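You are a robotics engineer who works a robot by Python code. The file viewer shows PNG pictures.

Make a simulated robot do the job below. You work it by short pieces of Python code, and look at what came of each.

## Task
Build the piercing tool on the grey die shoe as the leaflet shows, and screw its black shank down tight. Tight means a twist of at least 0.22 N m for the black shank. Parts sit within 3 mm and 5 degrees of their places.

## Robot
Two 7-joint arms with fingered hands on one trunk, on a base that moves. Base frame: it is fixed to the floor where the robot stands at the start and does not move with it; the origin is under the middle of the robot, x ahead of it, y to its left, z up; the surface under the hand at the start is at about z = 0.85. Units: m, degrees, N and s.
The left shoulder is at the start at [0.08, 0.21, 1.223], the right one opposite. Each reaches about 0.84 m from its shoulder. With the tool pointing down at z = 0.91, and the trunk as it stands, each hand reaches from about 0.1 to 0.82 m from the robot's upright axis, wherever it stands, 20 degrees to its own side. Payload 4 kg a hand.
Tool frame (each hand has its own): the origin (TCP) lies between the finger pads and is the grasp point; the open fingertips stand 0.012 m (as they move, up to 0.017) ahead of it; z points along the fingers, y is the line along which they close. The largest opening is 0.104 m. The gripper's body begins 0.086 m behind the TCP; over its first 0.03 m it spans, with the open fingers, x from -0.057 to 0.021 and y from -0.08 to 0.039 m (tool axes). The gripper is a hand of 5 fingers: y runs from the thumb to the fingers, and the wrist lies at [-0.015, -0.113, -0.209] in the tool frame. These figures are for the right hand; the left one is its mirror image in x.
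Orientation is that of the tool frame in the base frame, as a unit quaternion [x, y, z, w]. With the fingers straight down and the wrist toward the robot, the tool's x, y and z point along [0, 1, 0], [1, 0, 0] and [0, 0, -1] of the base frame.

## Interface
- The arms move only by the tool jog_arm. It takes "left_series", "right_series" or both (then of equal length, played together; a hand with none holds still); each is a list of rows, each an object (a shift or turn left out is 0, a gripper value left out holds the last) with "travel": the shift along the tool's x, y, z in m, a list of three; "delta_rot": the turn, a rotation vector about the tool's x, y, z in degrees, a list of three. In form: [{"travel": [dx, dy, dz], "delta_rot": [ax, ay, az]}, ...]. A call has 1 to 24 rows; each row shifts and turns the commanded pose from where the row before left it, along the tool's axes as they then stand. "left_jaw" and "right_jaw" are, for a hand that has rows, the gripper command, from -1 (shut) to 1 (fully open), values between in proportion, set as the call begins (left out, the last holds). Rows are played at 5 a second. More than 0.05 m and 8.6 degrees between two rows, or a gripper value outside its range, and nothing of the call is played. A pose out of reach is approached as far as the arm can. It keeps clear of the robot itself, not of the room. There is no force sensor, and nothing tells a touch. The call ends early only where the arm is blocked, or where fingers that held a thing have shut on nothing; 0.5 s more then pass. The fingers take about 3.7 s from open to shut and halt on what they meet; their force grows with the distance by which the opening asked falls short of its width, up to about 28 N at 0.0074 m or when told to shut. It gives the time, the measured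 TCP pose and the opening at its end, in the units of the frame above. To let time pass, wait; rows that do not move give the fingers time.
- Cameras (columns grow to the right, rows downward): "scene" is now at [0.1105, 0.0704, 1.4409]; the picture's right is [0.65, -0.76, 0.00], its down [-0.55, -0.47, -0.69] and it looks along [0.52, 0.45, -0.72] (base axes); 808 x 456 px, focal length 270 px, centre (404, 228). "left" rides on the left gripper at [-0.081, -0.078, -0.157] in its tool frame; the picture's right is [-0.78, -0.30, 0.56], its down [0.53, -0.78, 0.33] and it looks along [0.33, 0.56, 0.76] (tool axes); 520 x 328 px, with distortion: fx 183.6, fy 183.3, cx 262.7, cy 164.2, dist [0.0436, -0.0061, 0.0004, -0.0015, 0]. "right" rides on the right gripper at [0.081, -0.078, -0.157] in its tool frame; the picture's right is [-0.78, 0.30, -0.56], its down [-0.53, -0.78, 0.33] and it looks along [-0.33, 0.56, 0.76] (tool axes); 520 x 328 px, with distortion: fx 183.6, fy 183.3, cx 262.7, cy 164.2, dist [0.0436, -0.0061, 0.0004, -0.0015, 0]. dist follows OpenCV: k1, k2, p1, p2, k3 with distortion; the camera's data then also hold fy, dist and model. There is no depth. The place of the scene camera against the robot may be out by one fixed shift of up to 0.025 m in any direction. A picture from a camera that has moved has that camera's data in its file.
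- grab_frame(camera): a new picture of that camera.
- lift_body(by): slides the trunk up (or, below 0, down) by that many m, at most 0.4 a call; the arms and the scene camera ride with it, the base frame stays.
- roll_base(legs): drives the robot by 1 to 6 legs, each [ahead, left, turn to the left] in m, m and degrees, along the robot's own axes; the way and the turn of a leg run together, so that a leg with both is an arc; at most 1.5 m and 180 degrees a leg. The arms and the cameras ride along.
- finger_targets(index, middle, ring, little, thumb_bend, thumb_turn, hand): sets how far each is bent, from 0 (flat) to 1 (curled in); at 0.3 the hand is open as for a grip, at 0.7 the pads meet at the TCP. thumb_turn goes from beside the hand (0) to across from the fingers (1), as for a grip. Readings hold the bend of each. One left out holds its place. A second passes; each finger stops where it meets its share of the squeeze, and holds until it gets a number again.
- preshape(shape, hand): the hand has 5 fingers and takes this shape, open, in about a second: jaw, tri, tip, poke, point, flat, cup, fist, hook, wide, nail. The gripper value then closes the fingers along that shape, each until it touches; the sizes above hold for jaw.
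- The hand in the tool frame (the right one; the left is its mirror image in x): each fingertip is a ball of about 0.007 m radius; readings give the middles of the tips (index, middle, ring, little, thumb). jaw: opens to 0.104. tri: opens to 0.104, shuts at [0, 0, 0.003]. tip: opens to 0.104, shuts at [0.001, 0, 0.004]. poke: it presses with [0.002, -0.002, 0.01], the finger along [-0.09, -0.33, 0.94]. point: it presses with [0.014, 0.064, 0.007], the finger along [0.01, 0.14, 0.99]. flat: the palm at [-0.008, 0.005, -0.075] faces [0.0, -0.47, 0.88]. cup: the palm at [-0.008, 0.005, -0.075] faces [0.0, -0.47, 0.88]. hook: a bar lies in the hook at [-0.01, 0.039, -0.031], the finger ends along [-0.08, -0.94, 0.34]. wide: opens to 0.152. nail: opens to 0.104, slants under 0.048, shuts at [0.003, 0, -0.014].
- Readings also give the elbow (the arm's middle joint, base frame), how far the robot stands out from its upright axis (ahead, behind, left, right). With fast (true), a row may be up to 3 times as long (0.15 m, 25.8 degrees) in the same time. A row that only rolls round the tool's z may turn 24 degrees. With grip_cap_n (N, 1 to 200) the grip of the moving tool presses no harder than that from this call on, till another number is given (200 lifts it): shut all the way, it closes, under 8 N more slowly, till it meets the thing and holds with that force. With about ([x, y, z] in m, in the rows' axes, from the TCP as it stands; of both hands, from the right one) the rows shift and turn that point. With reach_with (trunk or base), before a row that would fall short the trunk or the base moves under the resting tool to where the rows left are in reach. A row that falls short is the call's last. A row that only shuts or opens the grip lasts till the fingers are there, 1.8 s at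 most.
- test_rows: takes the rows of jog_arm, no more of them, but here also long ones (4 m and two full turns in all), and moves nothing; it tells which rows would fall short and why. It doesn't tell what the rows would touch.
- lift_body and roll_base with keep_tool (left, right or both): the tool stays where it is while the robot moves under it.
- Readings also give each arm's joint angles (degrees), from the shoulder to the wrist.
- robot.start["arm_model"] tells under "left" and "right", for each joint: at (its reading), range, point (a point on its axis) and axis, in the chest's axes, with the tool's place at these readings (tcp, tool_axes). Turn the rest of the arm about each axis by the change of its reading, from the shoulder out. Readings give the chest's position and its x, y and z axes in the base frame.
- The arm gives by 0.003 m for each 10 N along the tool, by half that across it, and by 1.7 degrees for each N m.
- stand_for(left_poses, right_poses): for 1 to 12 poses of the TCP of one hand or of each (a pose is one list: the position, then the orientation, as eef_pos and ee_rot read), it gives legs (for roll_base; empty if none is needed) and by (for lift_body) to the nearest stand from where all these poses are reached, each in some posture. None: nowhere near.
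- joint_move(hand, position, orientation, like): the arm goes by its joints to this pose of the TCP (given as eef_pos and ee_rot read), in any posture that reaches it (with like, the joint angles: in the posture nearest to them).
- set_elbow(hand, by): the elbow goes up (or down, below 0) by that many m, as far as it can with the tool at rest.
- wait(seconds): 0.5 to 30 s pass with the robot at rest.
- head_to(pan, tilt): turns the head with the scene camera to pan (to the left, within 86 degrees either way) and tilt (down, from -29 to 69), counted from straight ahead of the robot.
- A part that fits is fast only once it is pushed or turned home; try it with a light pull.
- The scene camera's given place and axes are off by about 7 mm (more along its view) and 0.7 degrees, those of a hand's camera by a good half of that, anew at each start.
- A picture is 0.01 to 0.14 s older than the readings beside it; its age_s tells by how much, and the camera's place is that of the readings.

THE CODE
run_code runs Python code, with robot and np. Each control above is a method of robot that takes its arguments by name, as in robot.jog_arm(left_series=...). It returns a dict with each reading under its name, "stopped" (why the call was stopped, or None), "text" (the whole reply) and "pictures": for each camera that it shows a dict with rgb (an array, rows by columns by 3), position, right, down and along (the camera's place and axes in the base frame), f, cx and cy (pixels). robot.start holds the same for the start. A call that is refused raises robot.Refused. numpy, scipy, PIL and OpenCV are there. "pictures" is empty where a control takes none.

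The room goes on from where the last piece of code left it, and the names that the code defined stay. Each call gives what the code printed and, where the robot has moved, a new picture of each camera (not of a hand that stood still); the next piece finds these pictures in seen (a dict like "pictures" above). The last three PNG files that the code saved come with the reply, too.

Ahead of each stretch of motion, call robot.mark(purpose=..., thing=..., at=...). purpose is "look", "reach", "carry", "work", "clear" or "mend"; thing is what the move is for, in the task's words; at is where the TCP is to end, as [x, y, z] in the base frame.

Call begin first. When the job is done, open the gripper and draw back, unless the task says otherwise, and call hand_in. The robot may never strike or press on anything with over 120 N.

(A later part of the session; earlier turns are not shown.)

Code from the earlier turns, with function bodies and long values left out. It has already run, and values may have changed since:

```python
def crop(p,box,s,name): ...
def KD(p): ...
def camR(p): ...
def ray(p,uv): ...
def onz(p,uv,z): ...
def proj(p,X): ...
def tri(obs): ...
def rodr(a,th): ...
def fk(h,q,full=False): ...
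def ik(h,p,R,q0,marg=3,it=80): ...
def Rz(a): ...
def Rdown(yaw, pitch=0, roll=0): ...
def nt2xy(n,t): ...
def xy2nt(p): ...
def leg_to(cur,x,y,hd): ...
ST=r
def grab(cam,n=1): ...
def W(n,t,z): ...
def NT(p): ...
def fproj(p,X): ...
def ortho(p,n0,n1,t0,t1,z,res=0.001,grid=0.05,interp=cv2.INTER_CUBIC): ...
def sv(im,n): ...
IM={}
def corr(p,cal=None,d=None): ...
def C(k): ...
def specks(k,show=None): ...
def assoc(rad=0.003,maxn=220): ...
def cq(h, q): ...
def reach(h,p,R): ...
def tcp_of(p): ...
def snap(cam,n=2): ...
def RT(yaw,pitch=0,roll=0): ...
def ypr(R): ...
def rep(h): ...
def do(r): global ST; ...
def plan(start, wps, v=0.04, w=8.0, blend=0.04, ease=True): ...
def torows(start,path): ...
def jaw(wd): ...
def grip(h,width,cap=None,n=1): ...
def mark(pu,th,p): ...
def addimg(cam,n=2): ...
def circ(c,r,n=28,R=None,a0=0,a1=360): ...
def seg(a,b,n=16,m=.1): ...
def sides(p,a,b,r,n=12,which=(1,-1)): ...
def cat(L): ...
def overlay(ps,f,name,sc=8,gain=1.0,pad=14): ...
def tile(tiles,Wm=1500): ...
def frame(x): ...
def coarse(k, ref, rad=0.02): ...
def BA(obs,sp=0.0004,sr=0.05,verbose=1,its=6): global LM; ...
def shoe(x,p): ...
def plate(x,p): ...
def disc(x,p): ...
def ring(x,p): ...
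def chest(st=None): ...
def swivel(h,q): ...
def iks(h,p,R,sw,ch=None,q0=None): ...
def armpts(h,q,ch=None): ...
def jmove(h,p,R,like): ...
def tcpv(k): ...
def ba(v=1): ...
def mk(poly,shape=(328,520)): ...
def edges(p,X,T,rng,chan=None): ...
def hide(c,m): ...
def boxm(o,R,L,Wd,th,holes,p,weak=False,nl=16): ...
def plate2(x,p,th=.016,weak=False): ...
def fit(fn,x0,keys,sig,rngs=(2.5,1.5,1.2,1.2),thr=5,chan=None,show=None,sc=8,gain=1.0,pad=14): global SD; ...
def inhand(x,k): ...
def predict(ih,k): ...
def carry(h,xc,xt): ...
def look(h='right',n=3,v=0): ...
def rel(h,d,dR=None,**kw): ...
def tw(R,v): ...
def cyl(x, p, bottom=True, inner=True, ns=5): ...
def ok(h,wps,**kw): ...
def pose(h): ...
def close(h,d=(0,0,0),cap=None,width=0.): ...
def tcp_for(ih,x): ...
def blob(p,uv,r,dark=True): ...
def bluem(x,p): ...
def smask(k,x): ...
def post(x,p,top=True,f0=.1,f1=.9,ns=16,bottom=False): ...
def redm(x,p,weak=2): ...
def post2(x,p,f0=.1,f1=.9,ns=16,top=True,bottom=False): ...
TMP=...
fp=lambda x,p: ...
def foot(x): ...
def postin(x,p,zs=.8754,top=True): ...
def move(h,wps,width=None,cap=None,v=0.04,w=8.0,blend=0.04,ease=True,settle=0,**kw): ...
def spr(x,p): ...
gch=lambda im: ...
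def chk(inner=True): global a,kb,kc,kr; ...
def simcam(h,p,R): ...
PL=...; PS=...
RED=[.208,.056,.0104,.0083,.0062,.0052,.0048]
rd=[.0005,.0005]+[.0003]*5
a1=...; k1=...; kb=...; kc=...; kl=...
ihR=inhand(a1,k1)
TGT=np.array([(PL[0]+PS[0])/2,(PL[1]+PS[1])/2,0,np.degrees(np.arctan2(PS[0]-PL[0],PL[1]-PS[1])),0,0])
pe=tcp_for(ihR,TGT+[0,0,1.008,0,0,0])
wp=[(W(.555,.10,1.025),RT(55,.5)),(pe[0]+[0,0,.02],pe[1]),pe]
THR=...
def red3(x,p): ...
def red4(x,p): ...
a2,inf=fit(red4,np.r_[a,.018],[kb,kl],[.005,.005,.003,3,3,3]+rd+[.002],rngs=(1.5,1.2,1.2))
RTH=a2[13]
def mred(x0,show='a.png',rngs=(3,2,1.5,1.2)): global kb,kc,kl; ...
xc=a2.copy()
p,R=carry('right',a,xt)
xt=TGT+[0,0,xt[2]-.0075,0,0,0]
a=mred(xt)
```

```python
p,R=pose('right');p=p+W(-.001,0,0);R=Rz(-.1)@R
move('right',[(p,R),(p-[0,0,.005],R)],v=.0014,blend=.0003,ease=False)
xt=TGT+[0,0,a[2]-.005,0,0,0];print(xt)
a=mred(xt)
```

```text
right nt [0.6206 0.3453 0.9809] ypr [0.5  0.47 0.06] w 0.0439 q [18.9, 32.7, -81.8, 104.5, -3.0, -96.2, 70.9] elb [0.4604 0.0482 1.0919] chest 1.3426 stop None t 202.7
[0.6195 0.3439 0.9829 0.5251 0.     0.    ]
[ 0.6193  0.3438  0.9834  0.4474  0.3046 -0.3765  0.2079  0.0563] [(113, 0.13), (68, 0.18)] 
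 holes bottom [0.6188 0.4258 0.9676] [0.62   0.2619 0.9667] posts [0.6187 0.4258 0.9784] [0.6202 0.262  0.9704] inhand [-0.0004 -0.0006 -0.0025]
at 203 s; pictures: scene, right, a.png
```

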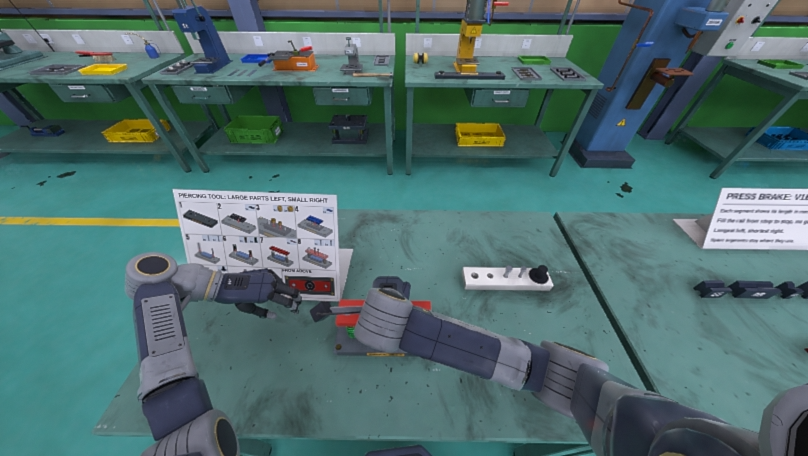

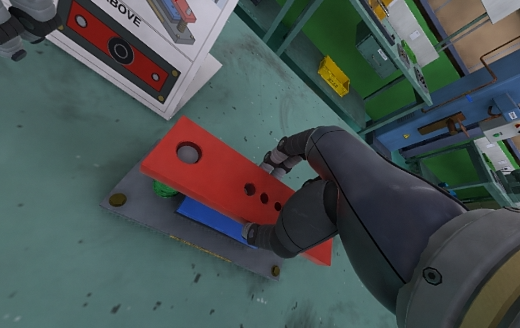

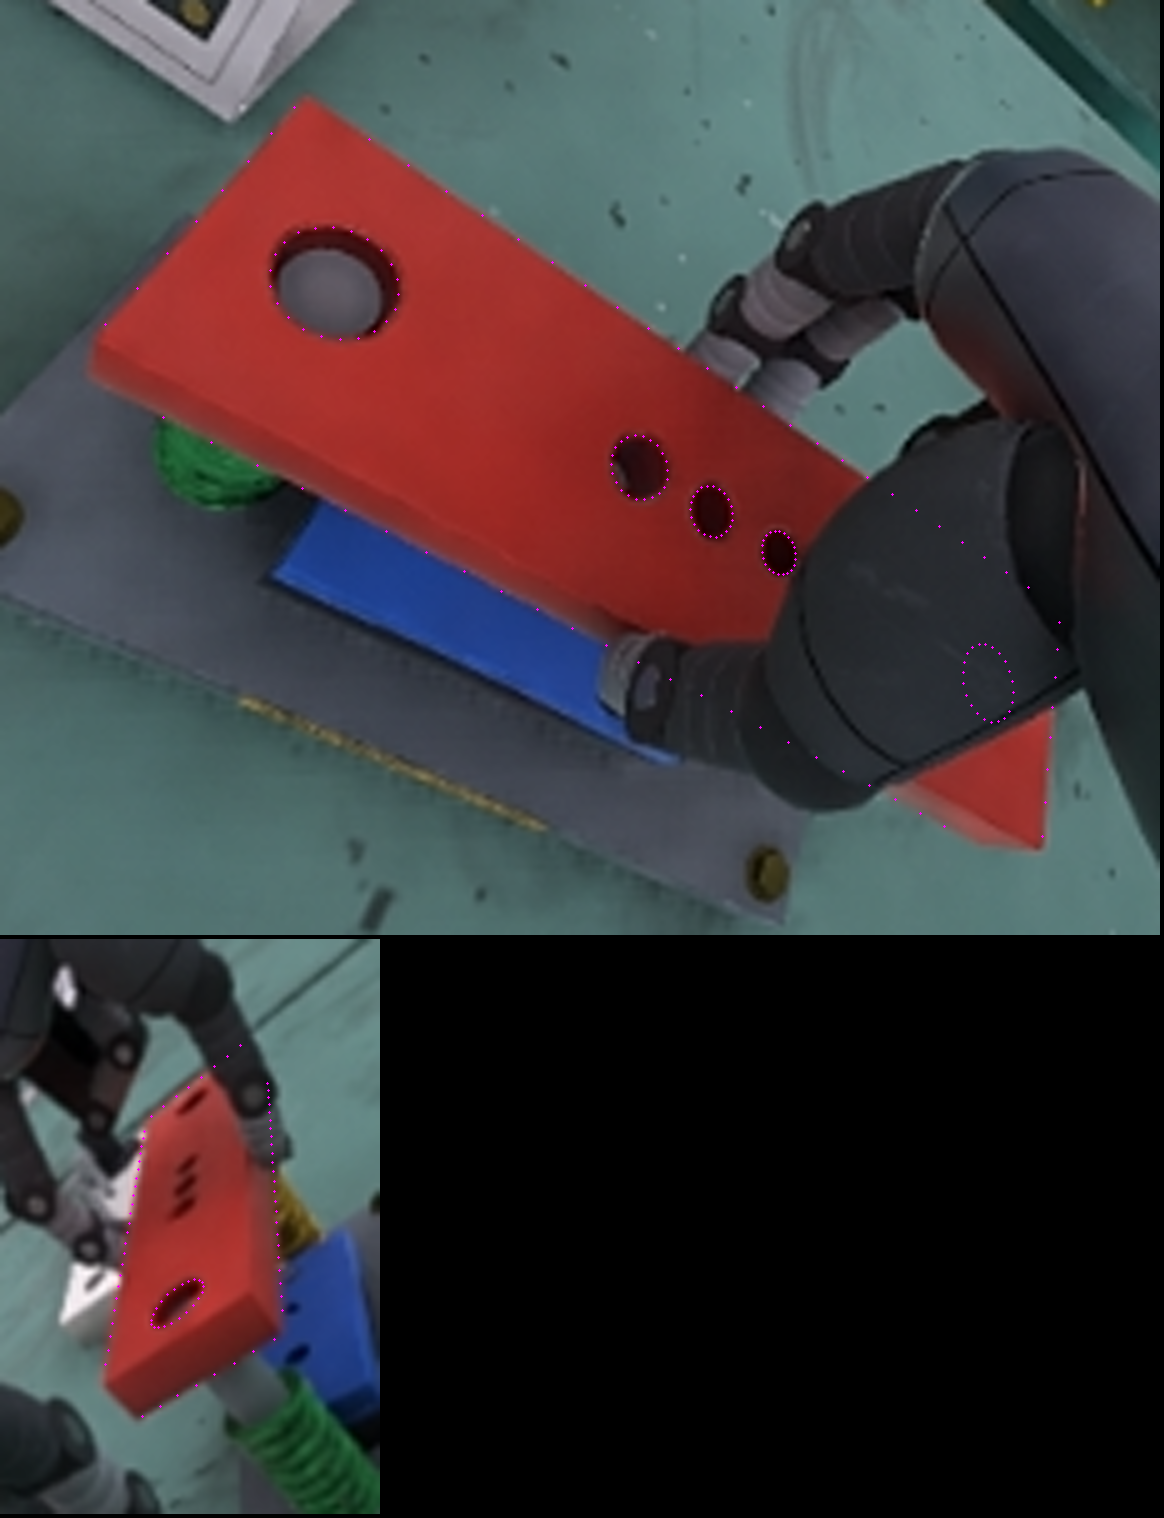

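```python
z0=a[2]
rel('right',[0,-.0002,-.016],[-.15,.2,0],v=.003)
xt=TGT+[0,0,z0-.016,0,0,0]
a=mred(xt,None)
if abs(a[2]-xt[2])<.002 and np.abs(a[4:6]).max()<1.5:
    rel('right',[0,0,.9507-a[2]],v=.003)
    a=mred(TGT+[0,0,.9517,0,0,0])
```

```text
right nt [0.6204 0.3441 0.9645] ypr [ 0.36 -0.09 -0.03] w 0.0437 q [20.3, 31.1, -83.1, 102.6, -4.1, -93.6, 71.0] elb [0.4524 0.0477 1.0851] chest 1.3426 stop None t 204.4
[0.6194 0.3439 0.9674 0.2477 1.6007 0.5207 0.2077 0.0563] [(107, 0.1), (69, 0.23)] 
 holes bottom [0.6189 0.4264 0.9534] [0.6196 0.2624 0.9488] posts [0.6187 0.4258 0.9784] [0.6202 0.262  0.9704] inhand [-0.0001 -0.0006 -0.0026]
at 204 s; pictures: scene, right
```

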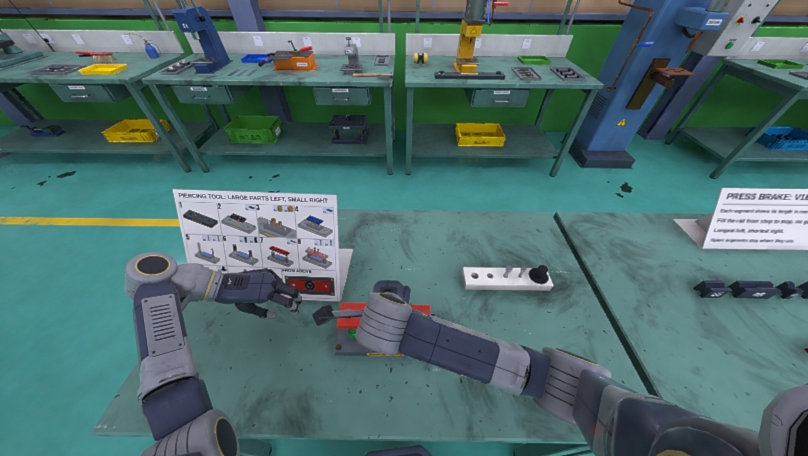

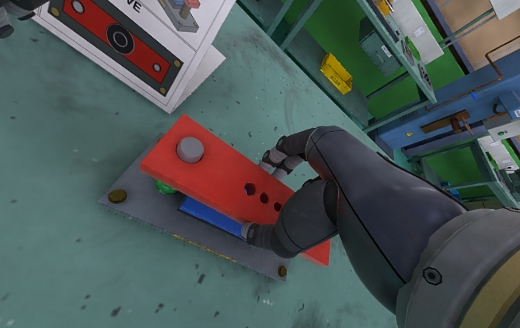

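```python
xt=a[:6].copy();xt[2]-=.008;xt[4]=-.2;xt[5]=0;xt[0]=.6195;xt[1]=.3437
move('right',[carry('right',a,xt)],v=.002)
a=mred(xt+[0,0,0,0,.8,0])
```

```text
right nt [0.6197 0.345  0.9567] ypr [ 0.37  0.69 -1.87] w 0.0433 q [18.7, 31.1, -83.6, 100.8, -5.6, -94.0, 71.7] elb [0.453  0.049  1.0829] chest 1.3426 stop None t 205.6
[ 0.6192  0.3445  0.9595  0.3259 -0.038  -0.24    0.2079  0.0564] [(104, 0.1), (75, 0.19)] 
 holes bottom [0.6188 0.4265 0.9432] [0.6198 0.2625 0.9433] posts [0.6187 0.4258 0.9784] [0.6202 0.262  0.9704] inhand [-0.0001 -0.0006 -0.0024]
at 206 s; pictures: scene, right, a.png
```

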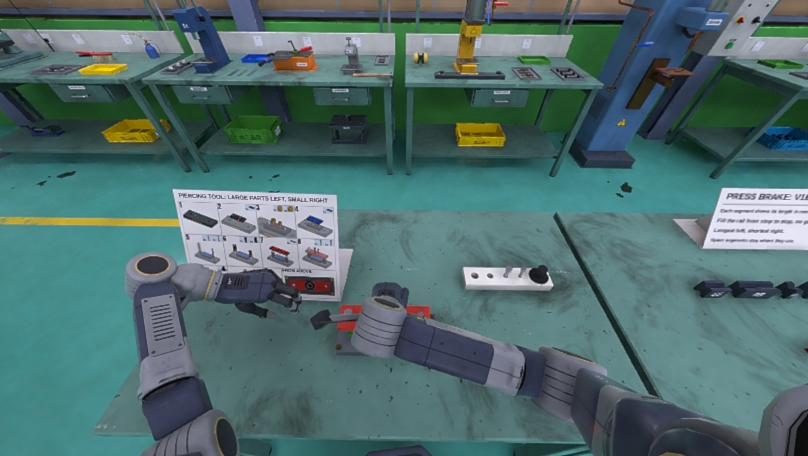

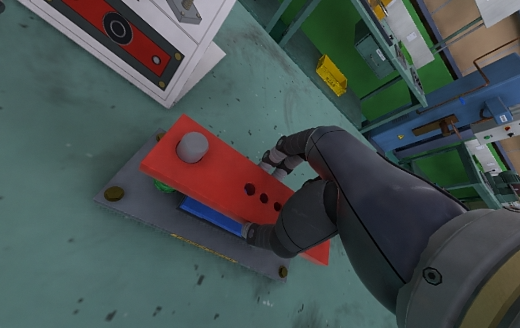

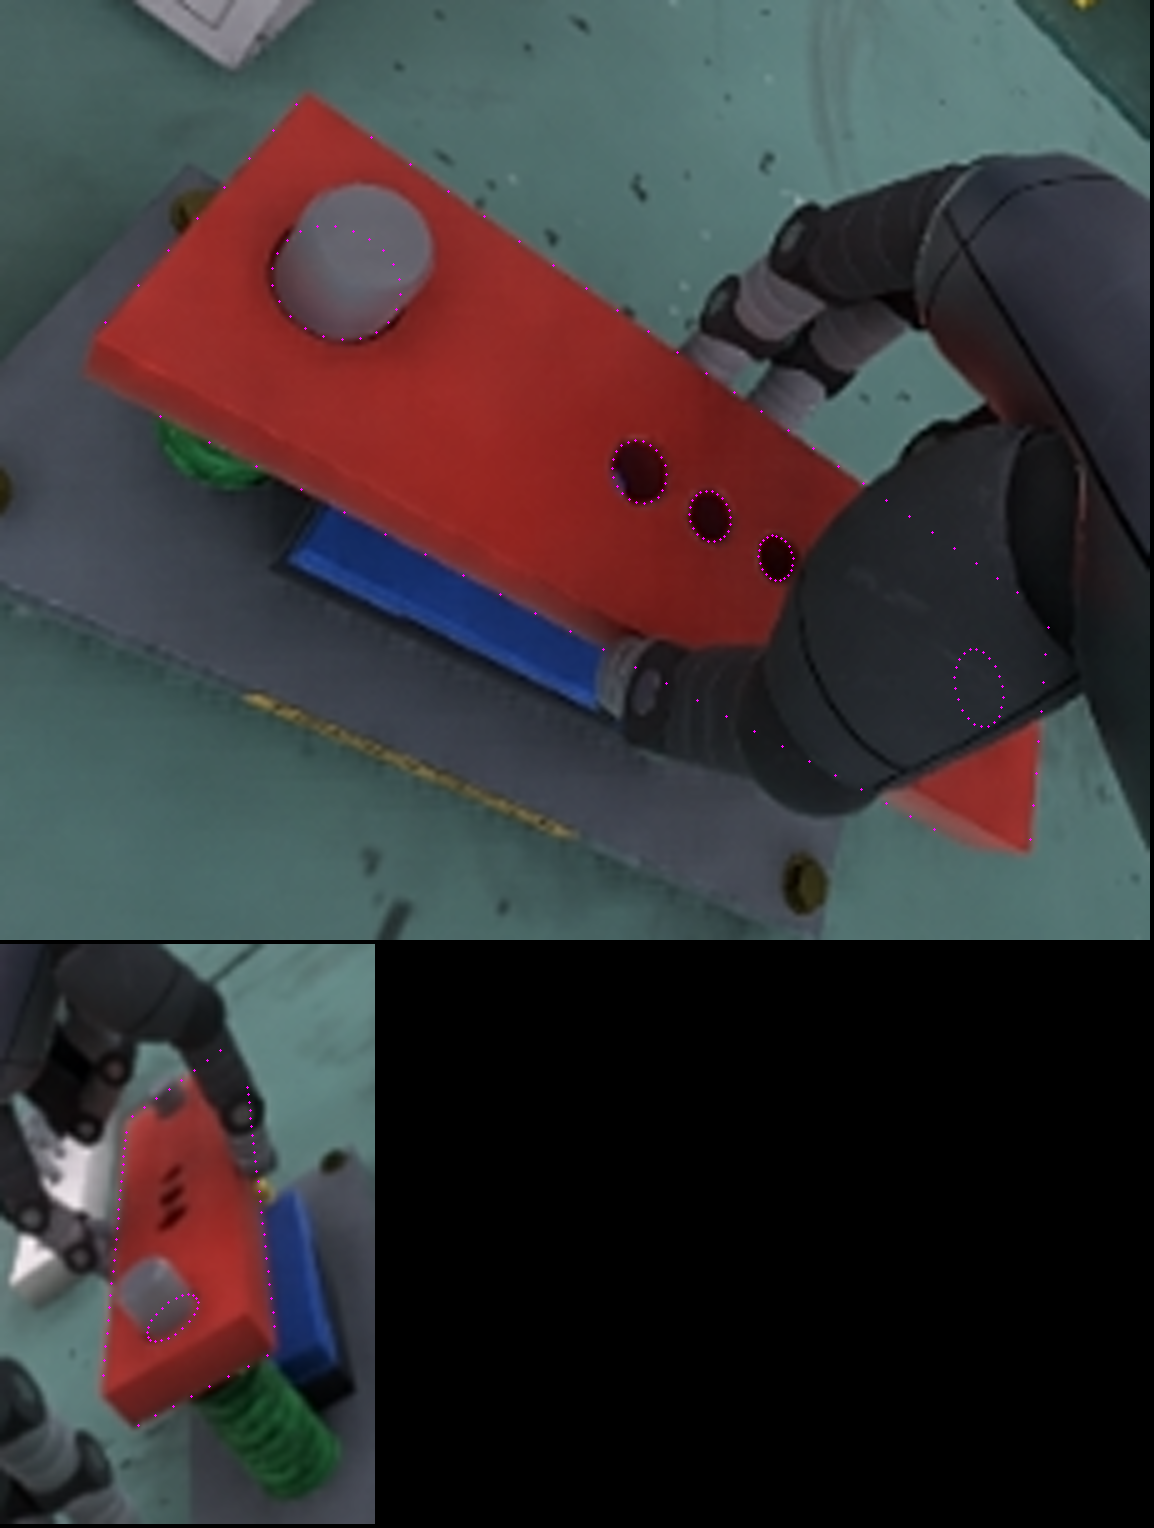

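```python
rel('right',[.0002,-.0006,-.0095],v=.002)
a=mred(TGT+[0,0,.9517,0,0,0],None)
def punch(x,p,shaft=(.3,.9)):
    o,R=frame(x);rh,hh,rs,h=x[6:10];z=R[:,2]
    c=circ(o-z*hh,rh,24,R)
    return cat([circ(o,rh,28,R),sides(p,o-z*hh*.2,o-z*hh*.8,rh,3),sides(p,o-z*h*shaft[0],o-z*h*shaft[1],rs,10)])
xk1,inf=fit(lambda x,p:punch(x,p,(.5,.9)),[.789,.0055,.920,0,0,0,.008,.005,.0055,.041],['r0','s1','r71','l0','s108'],[.004,.004,.004,0,1,1,.001,.001,.001,0],rngs=(3,2,1.5,1.2),show='a.png',sc=12,pad=12,gain=1.2);print(xk1,inf)
xk2,inf=fit(lambda x,p:punch(x,p,(.5,.9)),[.789,-.035,.920,0,0,0,.0065,.005,.004,.041],['r0','s1','r71','r94','l0','s108'],[.004,.004,.004,0,1,1,.001,.001,.001,0],rngs=(3,2,1.5,1.2),show='b.png',sc=12,pad=12,gain=1.2);print(xk2,inf)
print([k for k in IM if k[0]=='r'][40:52])
crop(IM['r96'],(200,200,350,328),9,'c.png')
```

```text
right nt [0.6202 0.3437 0.95  ] ypr [ 0.34  0.75 -1.79] w 0.0435 q [19.7, 30.2, -84.6, 100.0, -6.5, -92.6, 71.8] elb [0.4475 0.0481 1.0816] chest 1.3424 stop None t 206.9
[ 0.619   0.3438  0.953   0.2988 -0.277  -0.2094  0.2077  0.0563] [(108, 0.1), (77, 0.36)] 
 holes bottom [0.6187 0.4257 0.9363] [0.6195 0.2617 0.9371] posts [0.6187 0.4258 0.9784] [0.6202 0.262  0.9704] inhand [ 0.0001 -0.0007 -0.0028]
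[0.7919 0.0038 0.9186 0.     1.6579 1.1941 0.0086 0.005  0.0058 0.041 ] [(53, 0.23), (51, 0.14), (49, 0.11), (54, 0.18), (43, 0.3)]
[ 0.7918 -0.0379  0.9183  0.      0.5736  0.165   0.0077  0.005   0.0043  0.041 ] [(54, 0.1), (47, 0.11), (50, 0.09), (47, 0.15), (54, 0.18), (53, 0.6)]
['r68', 'r71', 'r73', 'r75', 'r77', 'r79', 'r82', 'r85', 'r88', 'r91', 'r94', 'r96']
at 207 s; pictures: scene, right, a.png, b.png, c.png
```

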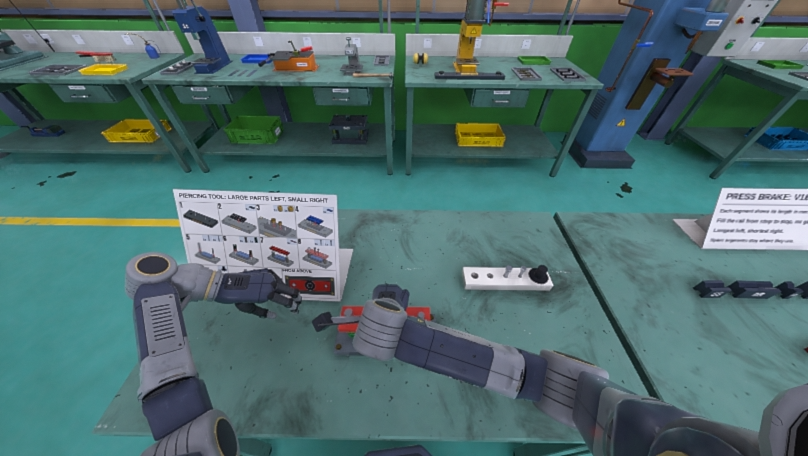

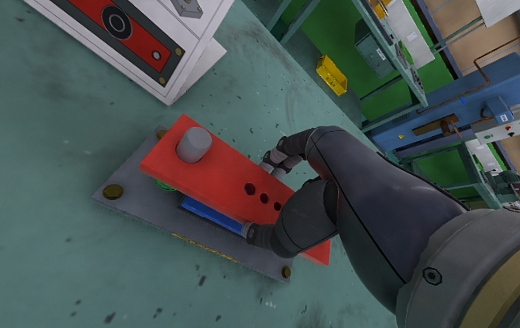

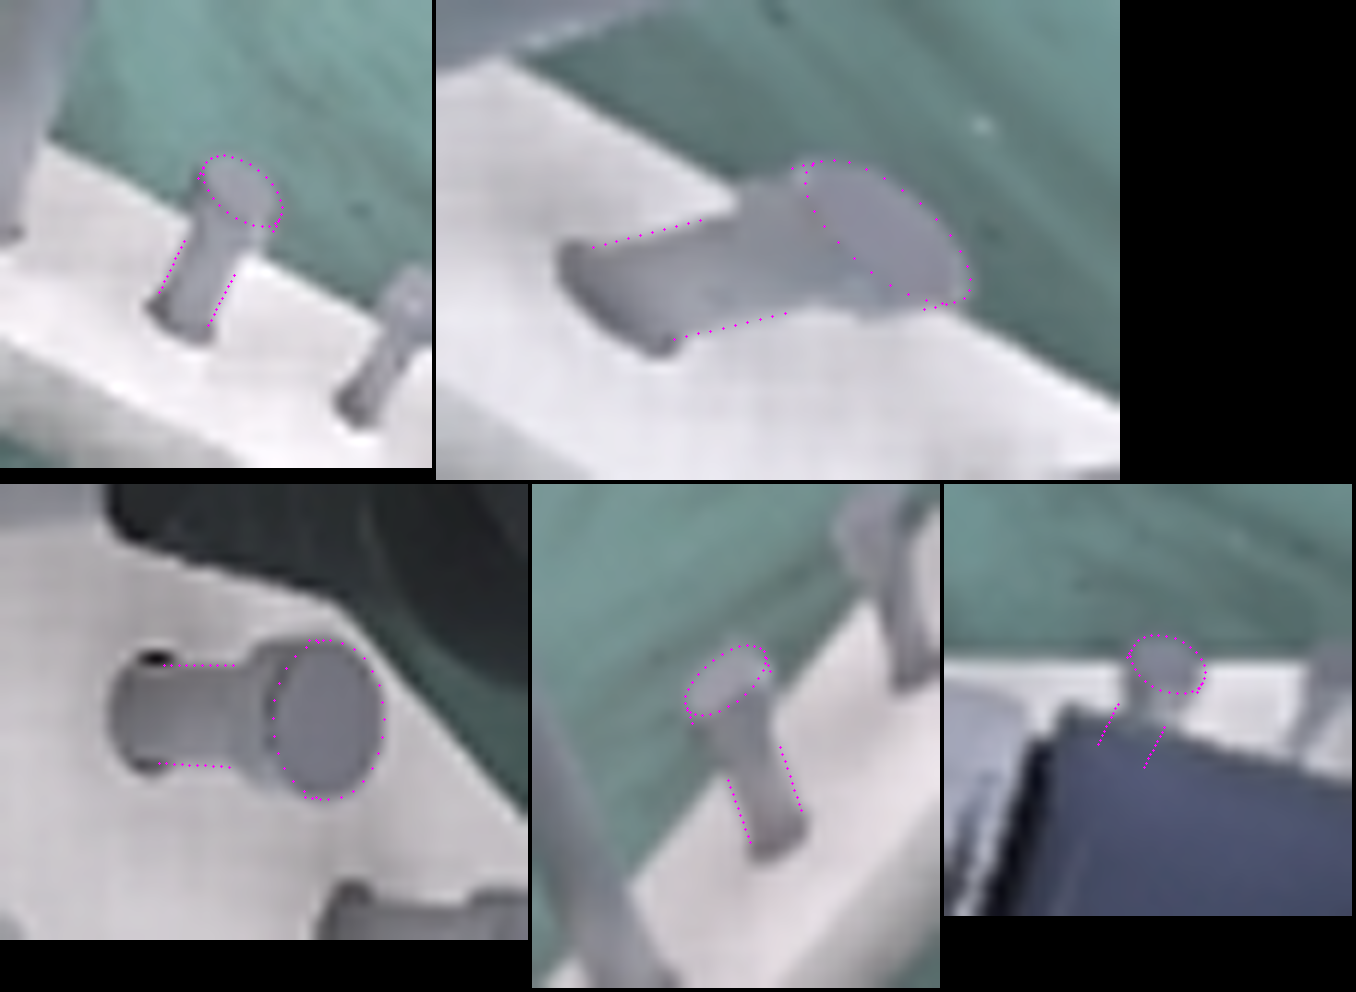

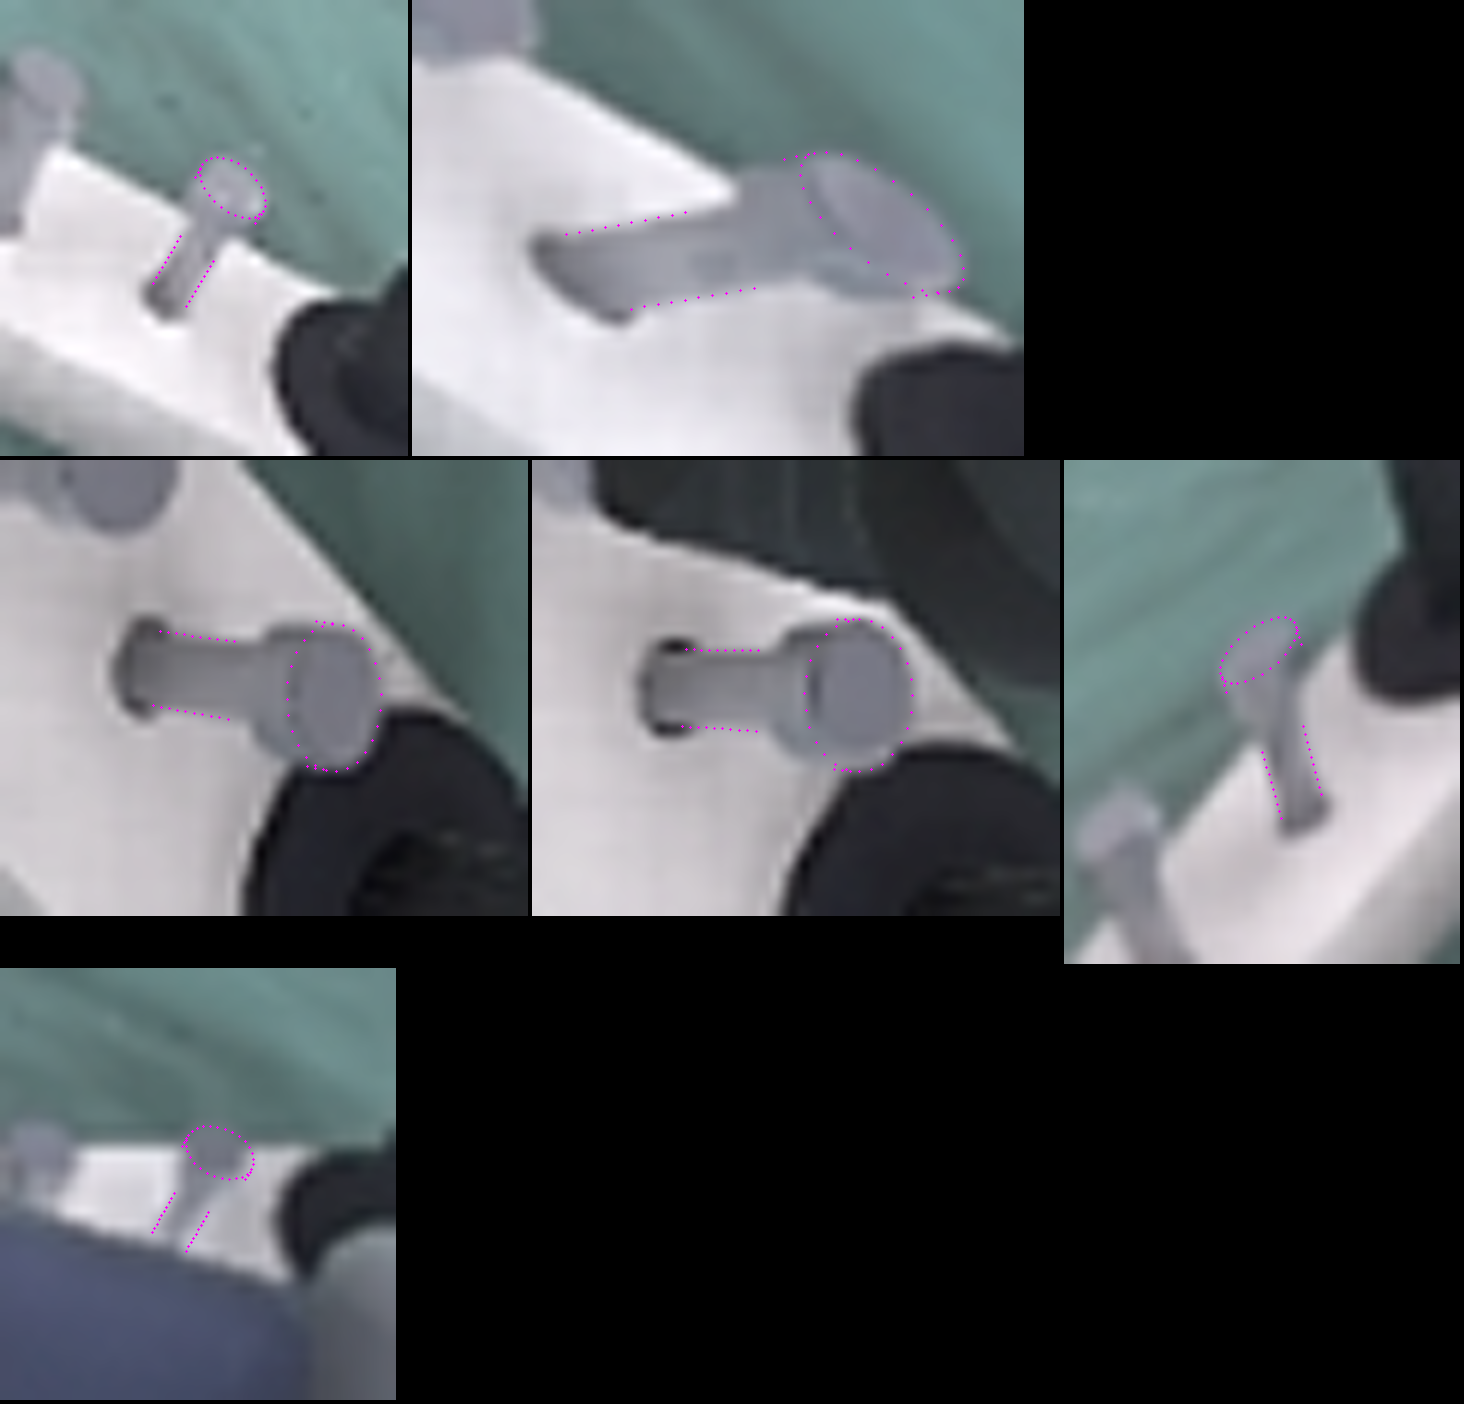

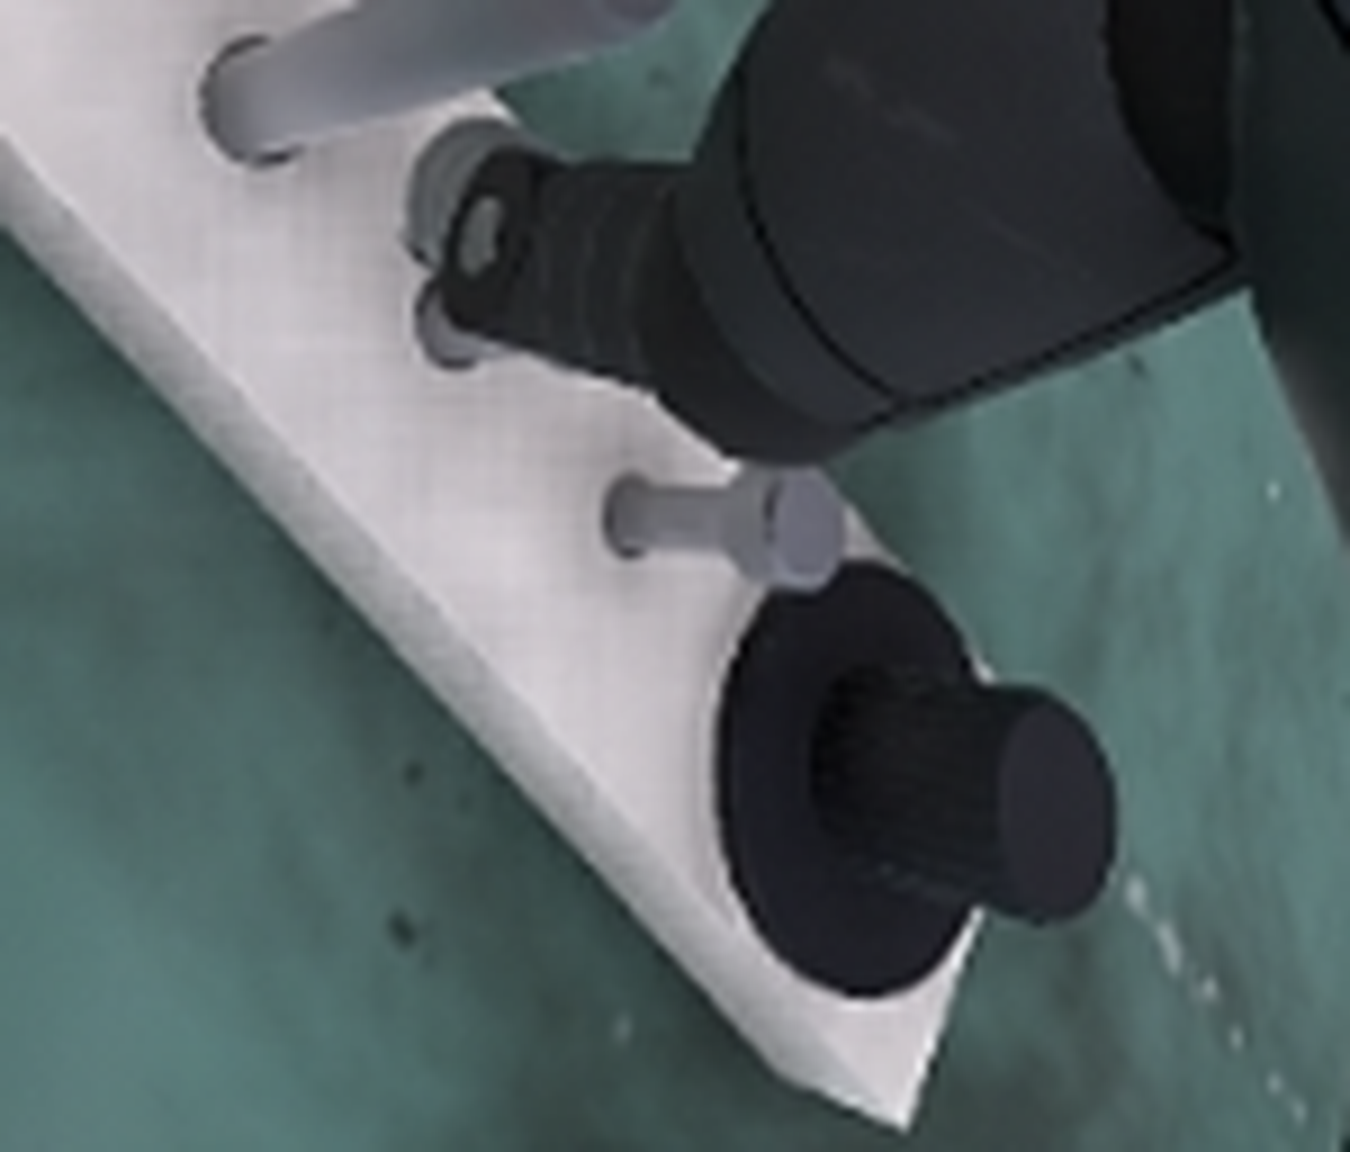

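```python
mark('clear','red top plate',W(.62,.344,1.0))
grip('right',.07)
p,R=pose('right');Rg=RT(30,1.5,0)
g=W(xk1[0],xk1[1],.9175)
move('right',[(p+[0,0,.04],R)],v=.02)
kl=addimg('left');kr0=addimg('right',3)
mark('reach','large punch',g)
wp=[(W(.66,.29,1.02),RT(8)),(g+W(-.01,.02,.075),Rg),(g+[0,0,.03],Rg)]
if ok('right',wp,w=8,v=.038,blend=.03):
    move('right',wp,w=8,v=.038,blend=.03,width=.034,cap=10,settle=1)
    kl=addimg('left',3);k,ks_=look(v=2)
    IM[kr0]['mask']=mk([[(232,238),(245,230),(270,226),(282,198),(302,178),(330,178),(350,240),(280,267),(235,262)]])
    XR,inf=fit(red4,np.r_[TGT+[0,0,.953,0,0,0],RED,RTH],[kr0,kl,ks_],[.005,.005,.003,3,3,3]+rd+[.001],show='b.png',sc=5,pad=20);print('red',XR,inf)
    a0,inf=fit(lambda x,p:punch(x,p,(.5,.9)),xk1,[k,'r71','s1'],[.004,.004,.002,0,1,1,.0005,0,.0005,0],show='a.png',sc=12);print(a0,inf)
```

```text
right nt [0.6188 0.3437 0.9477] ypr [ 0.42  0.61 -1.92] w 0.0707 q [19.9, 30.0, -84.8, 99.9, -6.6, -92.4, 71.8] elb [0.449  0.0493 1.08  ] chest 1.3423 stop None t 208.4
[[0.0091, 0.0419, 0.0038], [-0.0087, 0.0423, 0.0036], [-0.0248, -0.0065, -0.058], [-0.0365, -0.0091, -0.0633], [0.0, -0.0436, 0.0032]] [0.43, 0.43, 0.97, 0.97, 0.43, 0.99]
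right nt [0.6183 0.3436 0.9864] ypr [ 0.44  0.73 -1.95] w 0.0707 q [16.5, 33.9, -80.7, 104.3, -2.9, -99.0, 70.8] elb [0.4675 0.0547 1.0935] chest 1.3427 stop None t 209.5
right nt [0.794  0.0016 0.9476] ypr [29.97  1.37  0.18] w 0.0325 q [68.6, 50.7, -75.6, 71.2, 67.6, -54.6, -31.5] elb [ 0.3969 -0.1109  1.1472] chest 1.3422 stop None t 212.5
scene [ 5.6  3.1 -5.1] [ 0.16  0.18 -0.38] sd [0.5 3.8 4.1] [0.01 0.01 0.01]
left [-1.8  0.7 -1.7] [-0.56 -0.1  -0.05] sd [0.1 0.1 0.2] [0.02 0.02 0.02]
right [-0.4  0.6  3.9] [-0.26 -0.01  0.02] sd [0.1 0.1 0.1] [0.01 0.01 0.01]
shift [ 0.0008 -0.0005 -0.0187] zt 0.8505 0.0
r174 (90, 0.21) [-0.   0.5  0. ] [-0.01  0.11 -0.06]
s175 (254, 0.13) [ 0.  -0.2  0.2] [-0.    0.   -0.01]
red [ 0.6191  0.3437  0.9533  0.4612 -0.0648 -0.5523  0.2078  0.0558  0.0101  0.0082  0.006   0.0051  0.0047  0.0173] [(119, 0.1), (82, 0.2), (164, 0.2)]
[0.7918 0.0041 0.9184 0.     0.9792 0.9013 0.0089 0.005  0.0058 0.041 ] [(50, 0.19), (46, 0.11), (52, 0.11)]
at 213 s; pictures: scene, right, b.png, a.png
```

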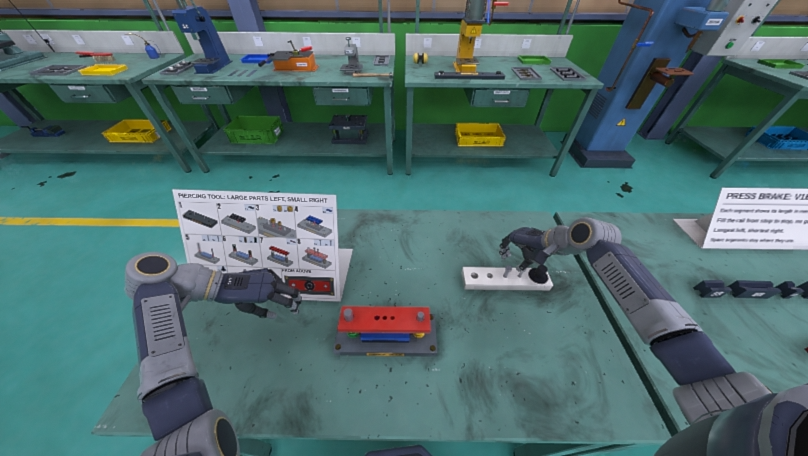

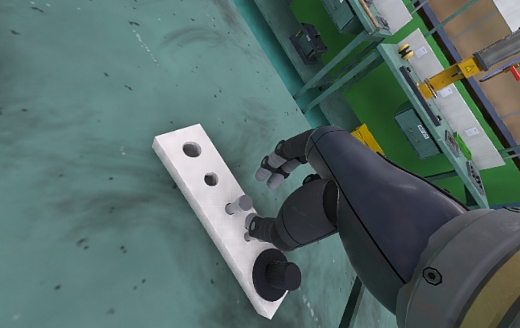

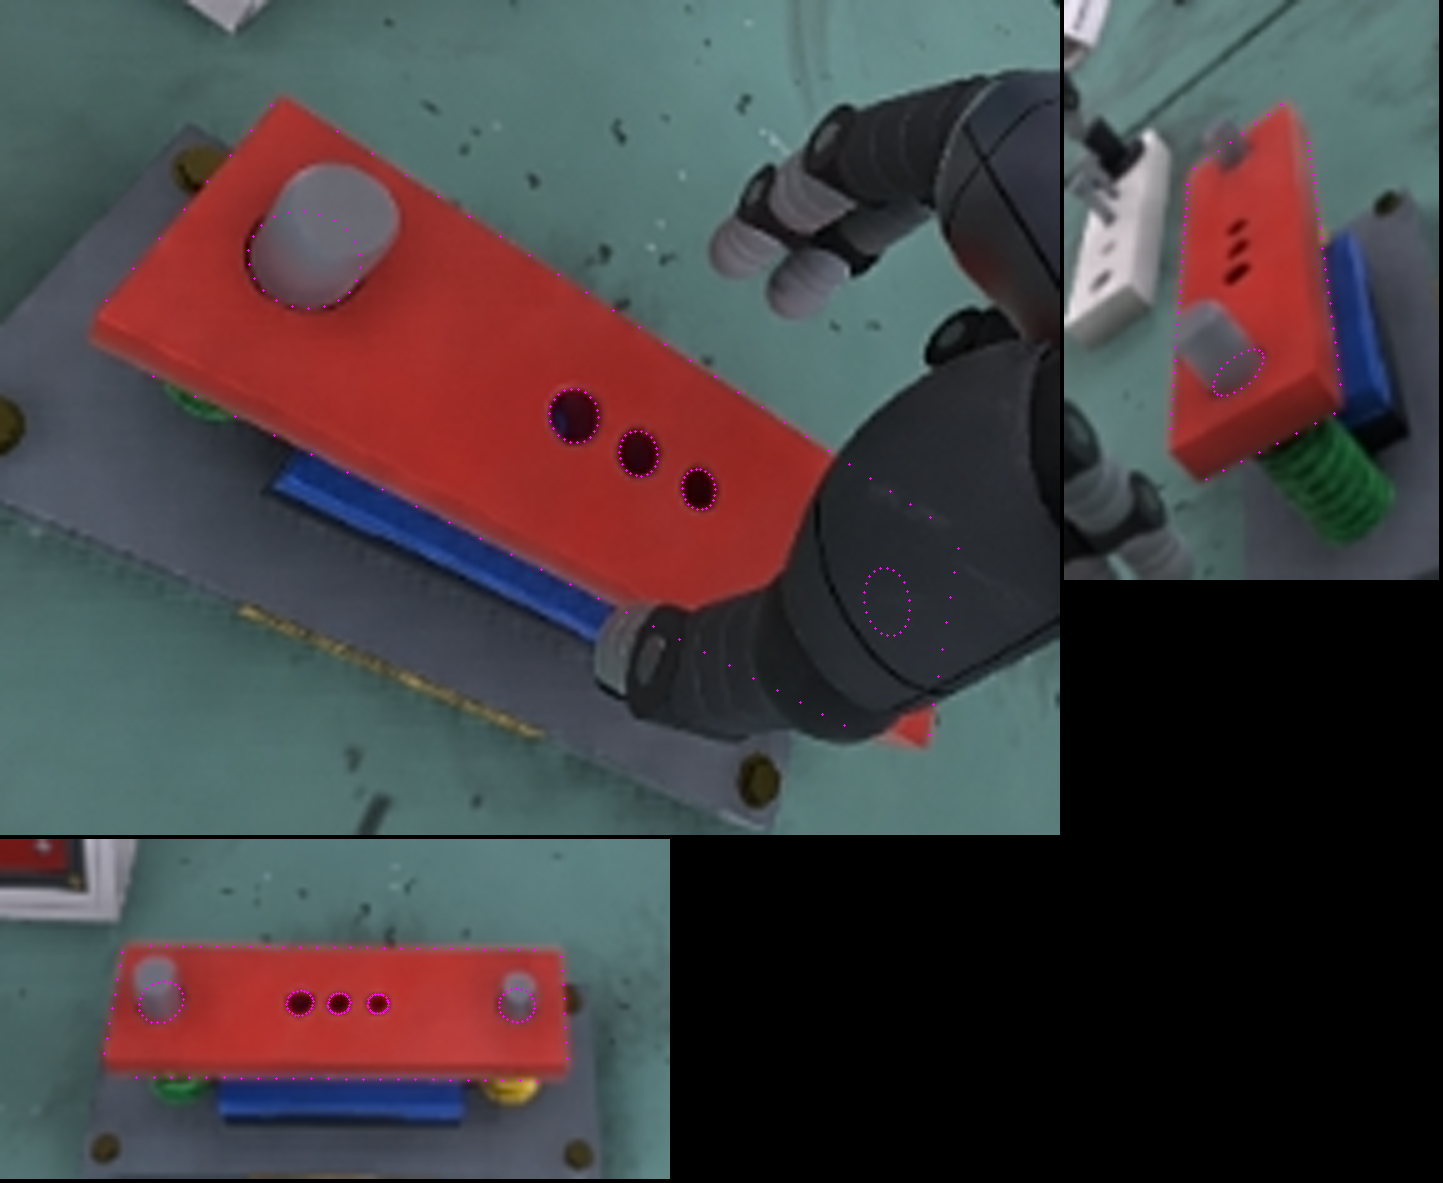

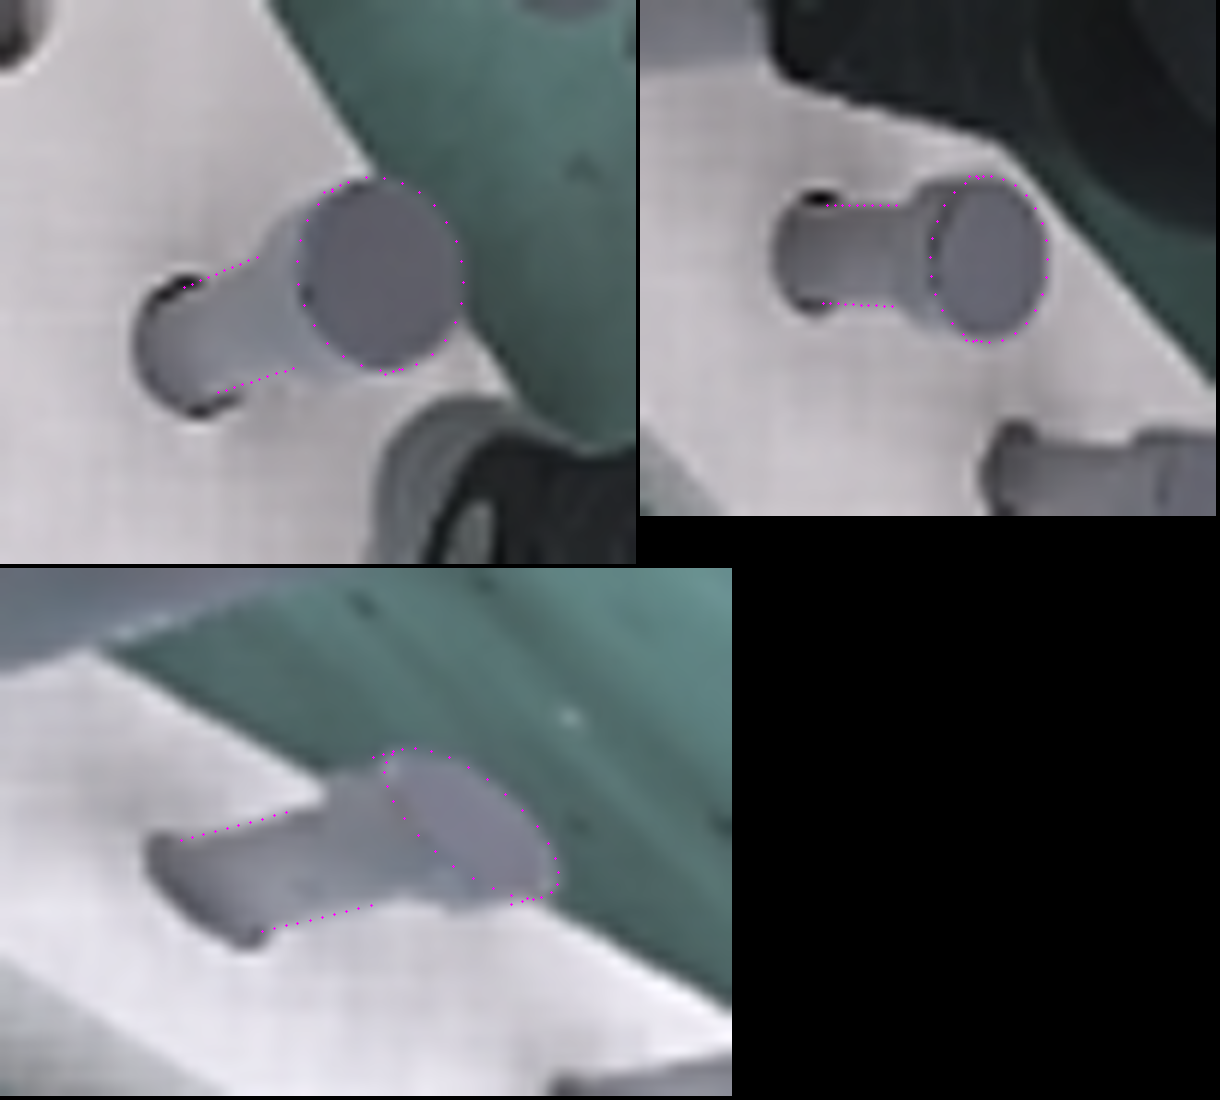

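```python
OFF=np.array([-.0012,.0007,-.0015])
g=W(*a0[:3])-Rg@OFF
move('right',[(g+[0,0,.018],Rg),(g,Rg)],v=.009,blend=.006)
k0=addimg('right');ba(0)
IM[k0]['mask']=mk([[(243,222),(249,213),(258,214),(272,216),(277,240),(244,245)]])
a0,inf=fit(lambda x,p:punch(x,p,(.5,.9)),a0,[k0],[.004,.004,0,0,0,0,0,0,0,0]);p,R=tcpv(k0);d=R.T@(W(*a0[:3])-p);print(a0,inf,d)
if np.abs(d).max()<.005 and inf[0][0]>35:
    close('right',(d-OFF)*.8,cap=10)
    k1=addimg('right',3);ba(0);IM[k1]['mask']=TMP
    a1,inf=fit(lambda x,p:punch(x,p,(.5,.9)),a0,[k1],[.004,.004,0,0,1,1,0,0,0,0],show='b.png',sc=12,pad=20);print(a1,inf,inhand(a1,k1)[0])
    if np.linalg.norm(a1[:2]-a0[:2])<.0025:
        o,Rr=frame(XR);PH1=o+Rr@[0,.018,0];PH2=o+Rr@[0,-.018,0];PH0=o
        mark('carry','large punch',PH1+[0,0,.013])
        p,R=pose('right')
        move('right',[(p+[0,0,.04],R)],v=.008)
        k2=addimg('right',3);crop(IM[k2],(215,165,295,235),12,'a.png');print(ST['right_fingertips'])
```

```text
right nt [0.7916 0.0065 0.9168] ypr [30.4   1.73  0.04] w 0.0325 q [68.3, 47.4, -76.2, 68.4, 67.1, -51.4, -35.3] elb [ 0.3939 -0.1018  1.1356] chest 1.3422 stop None t 213.8
[0.7916 0.004  0.9184 0.     0.9792 0.9013 0.0089 0.005  0.0058 0.041 ] [(53, 0.29)] [-0.0017 -0.0004 -0.0013]
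right nt [0.7907 0.0062 0.9172] ypr [30.4  1.7 -0. ] w 0.0073 q [68.4, 47.4, -76.2, 68.5, 67.1, -51.5, -35.2] elb [ 0.3939 -0.1018  1.1356] chest 1.3422 stop None t 215.5
[[0.0087, 0.0094, 0.0042], [-0.0091, 0.013, 0.0054], [-0.0242, -0.0071, -0.0606], [-0.0359, -0.0067, -0.0659], [0.0011, -0.0145, 0.0029]] [0.68, 0.65, 0.98, 0.99, 0.66, 1.0]
[0.7929 0.0038 0.9184 0.     0.7935 0.7864 0.0089 0.005  0.0058 0.041 ] [(28, 0.12)] [-0.0026  0.0008 -0.0006]
right nt [0.7903 0.0068 0.9583] ypr [30.38  1.7  -0.  ] w 0.0078 q [69.5, 50.7, -75.7, 73.8, 66.9, -55.6, -30.3] elb [ 0.3928 -0.1108  1.1475] chest 1.3425 stop None t 217.1
[[0.0087, 0.0094, 0.0042], [-0.0079, 0.0125, 0.0041], [-0.0244, -0.0044, -0.0666], [-0.0362, -0.006, -0.071], [-0.0005, -0.0132, 0.003]]
at 217 s; pictures: scene, right, b.png, a.png
```

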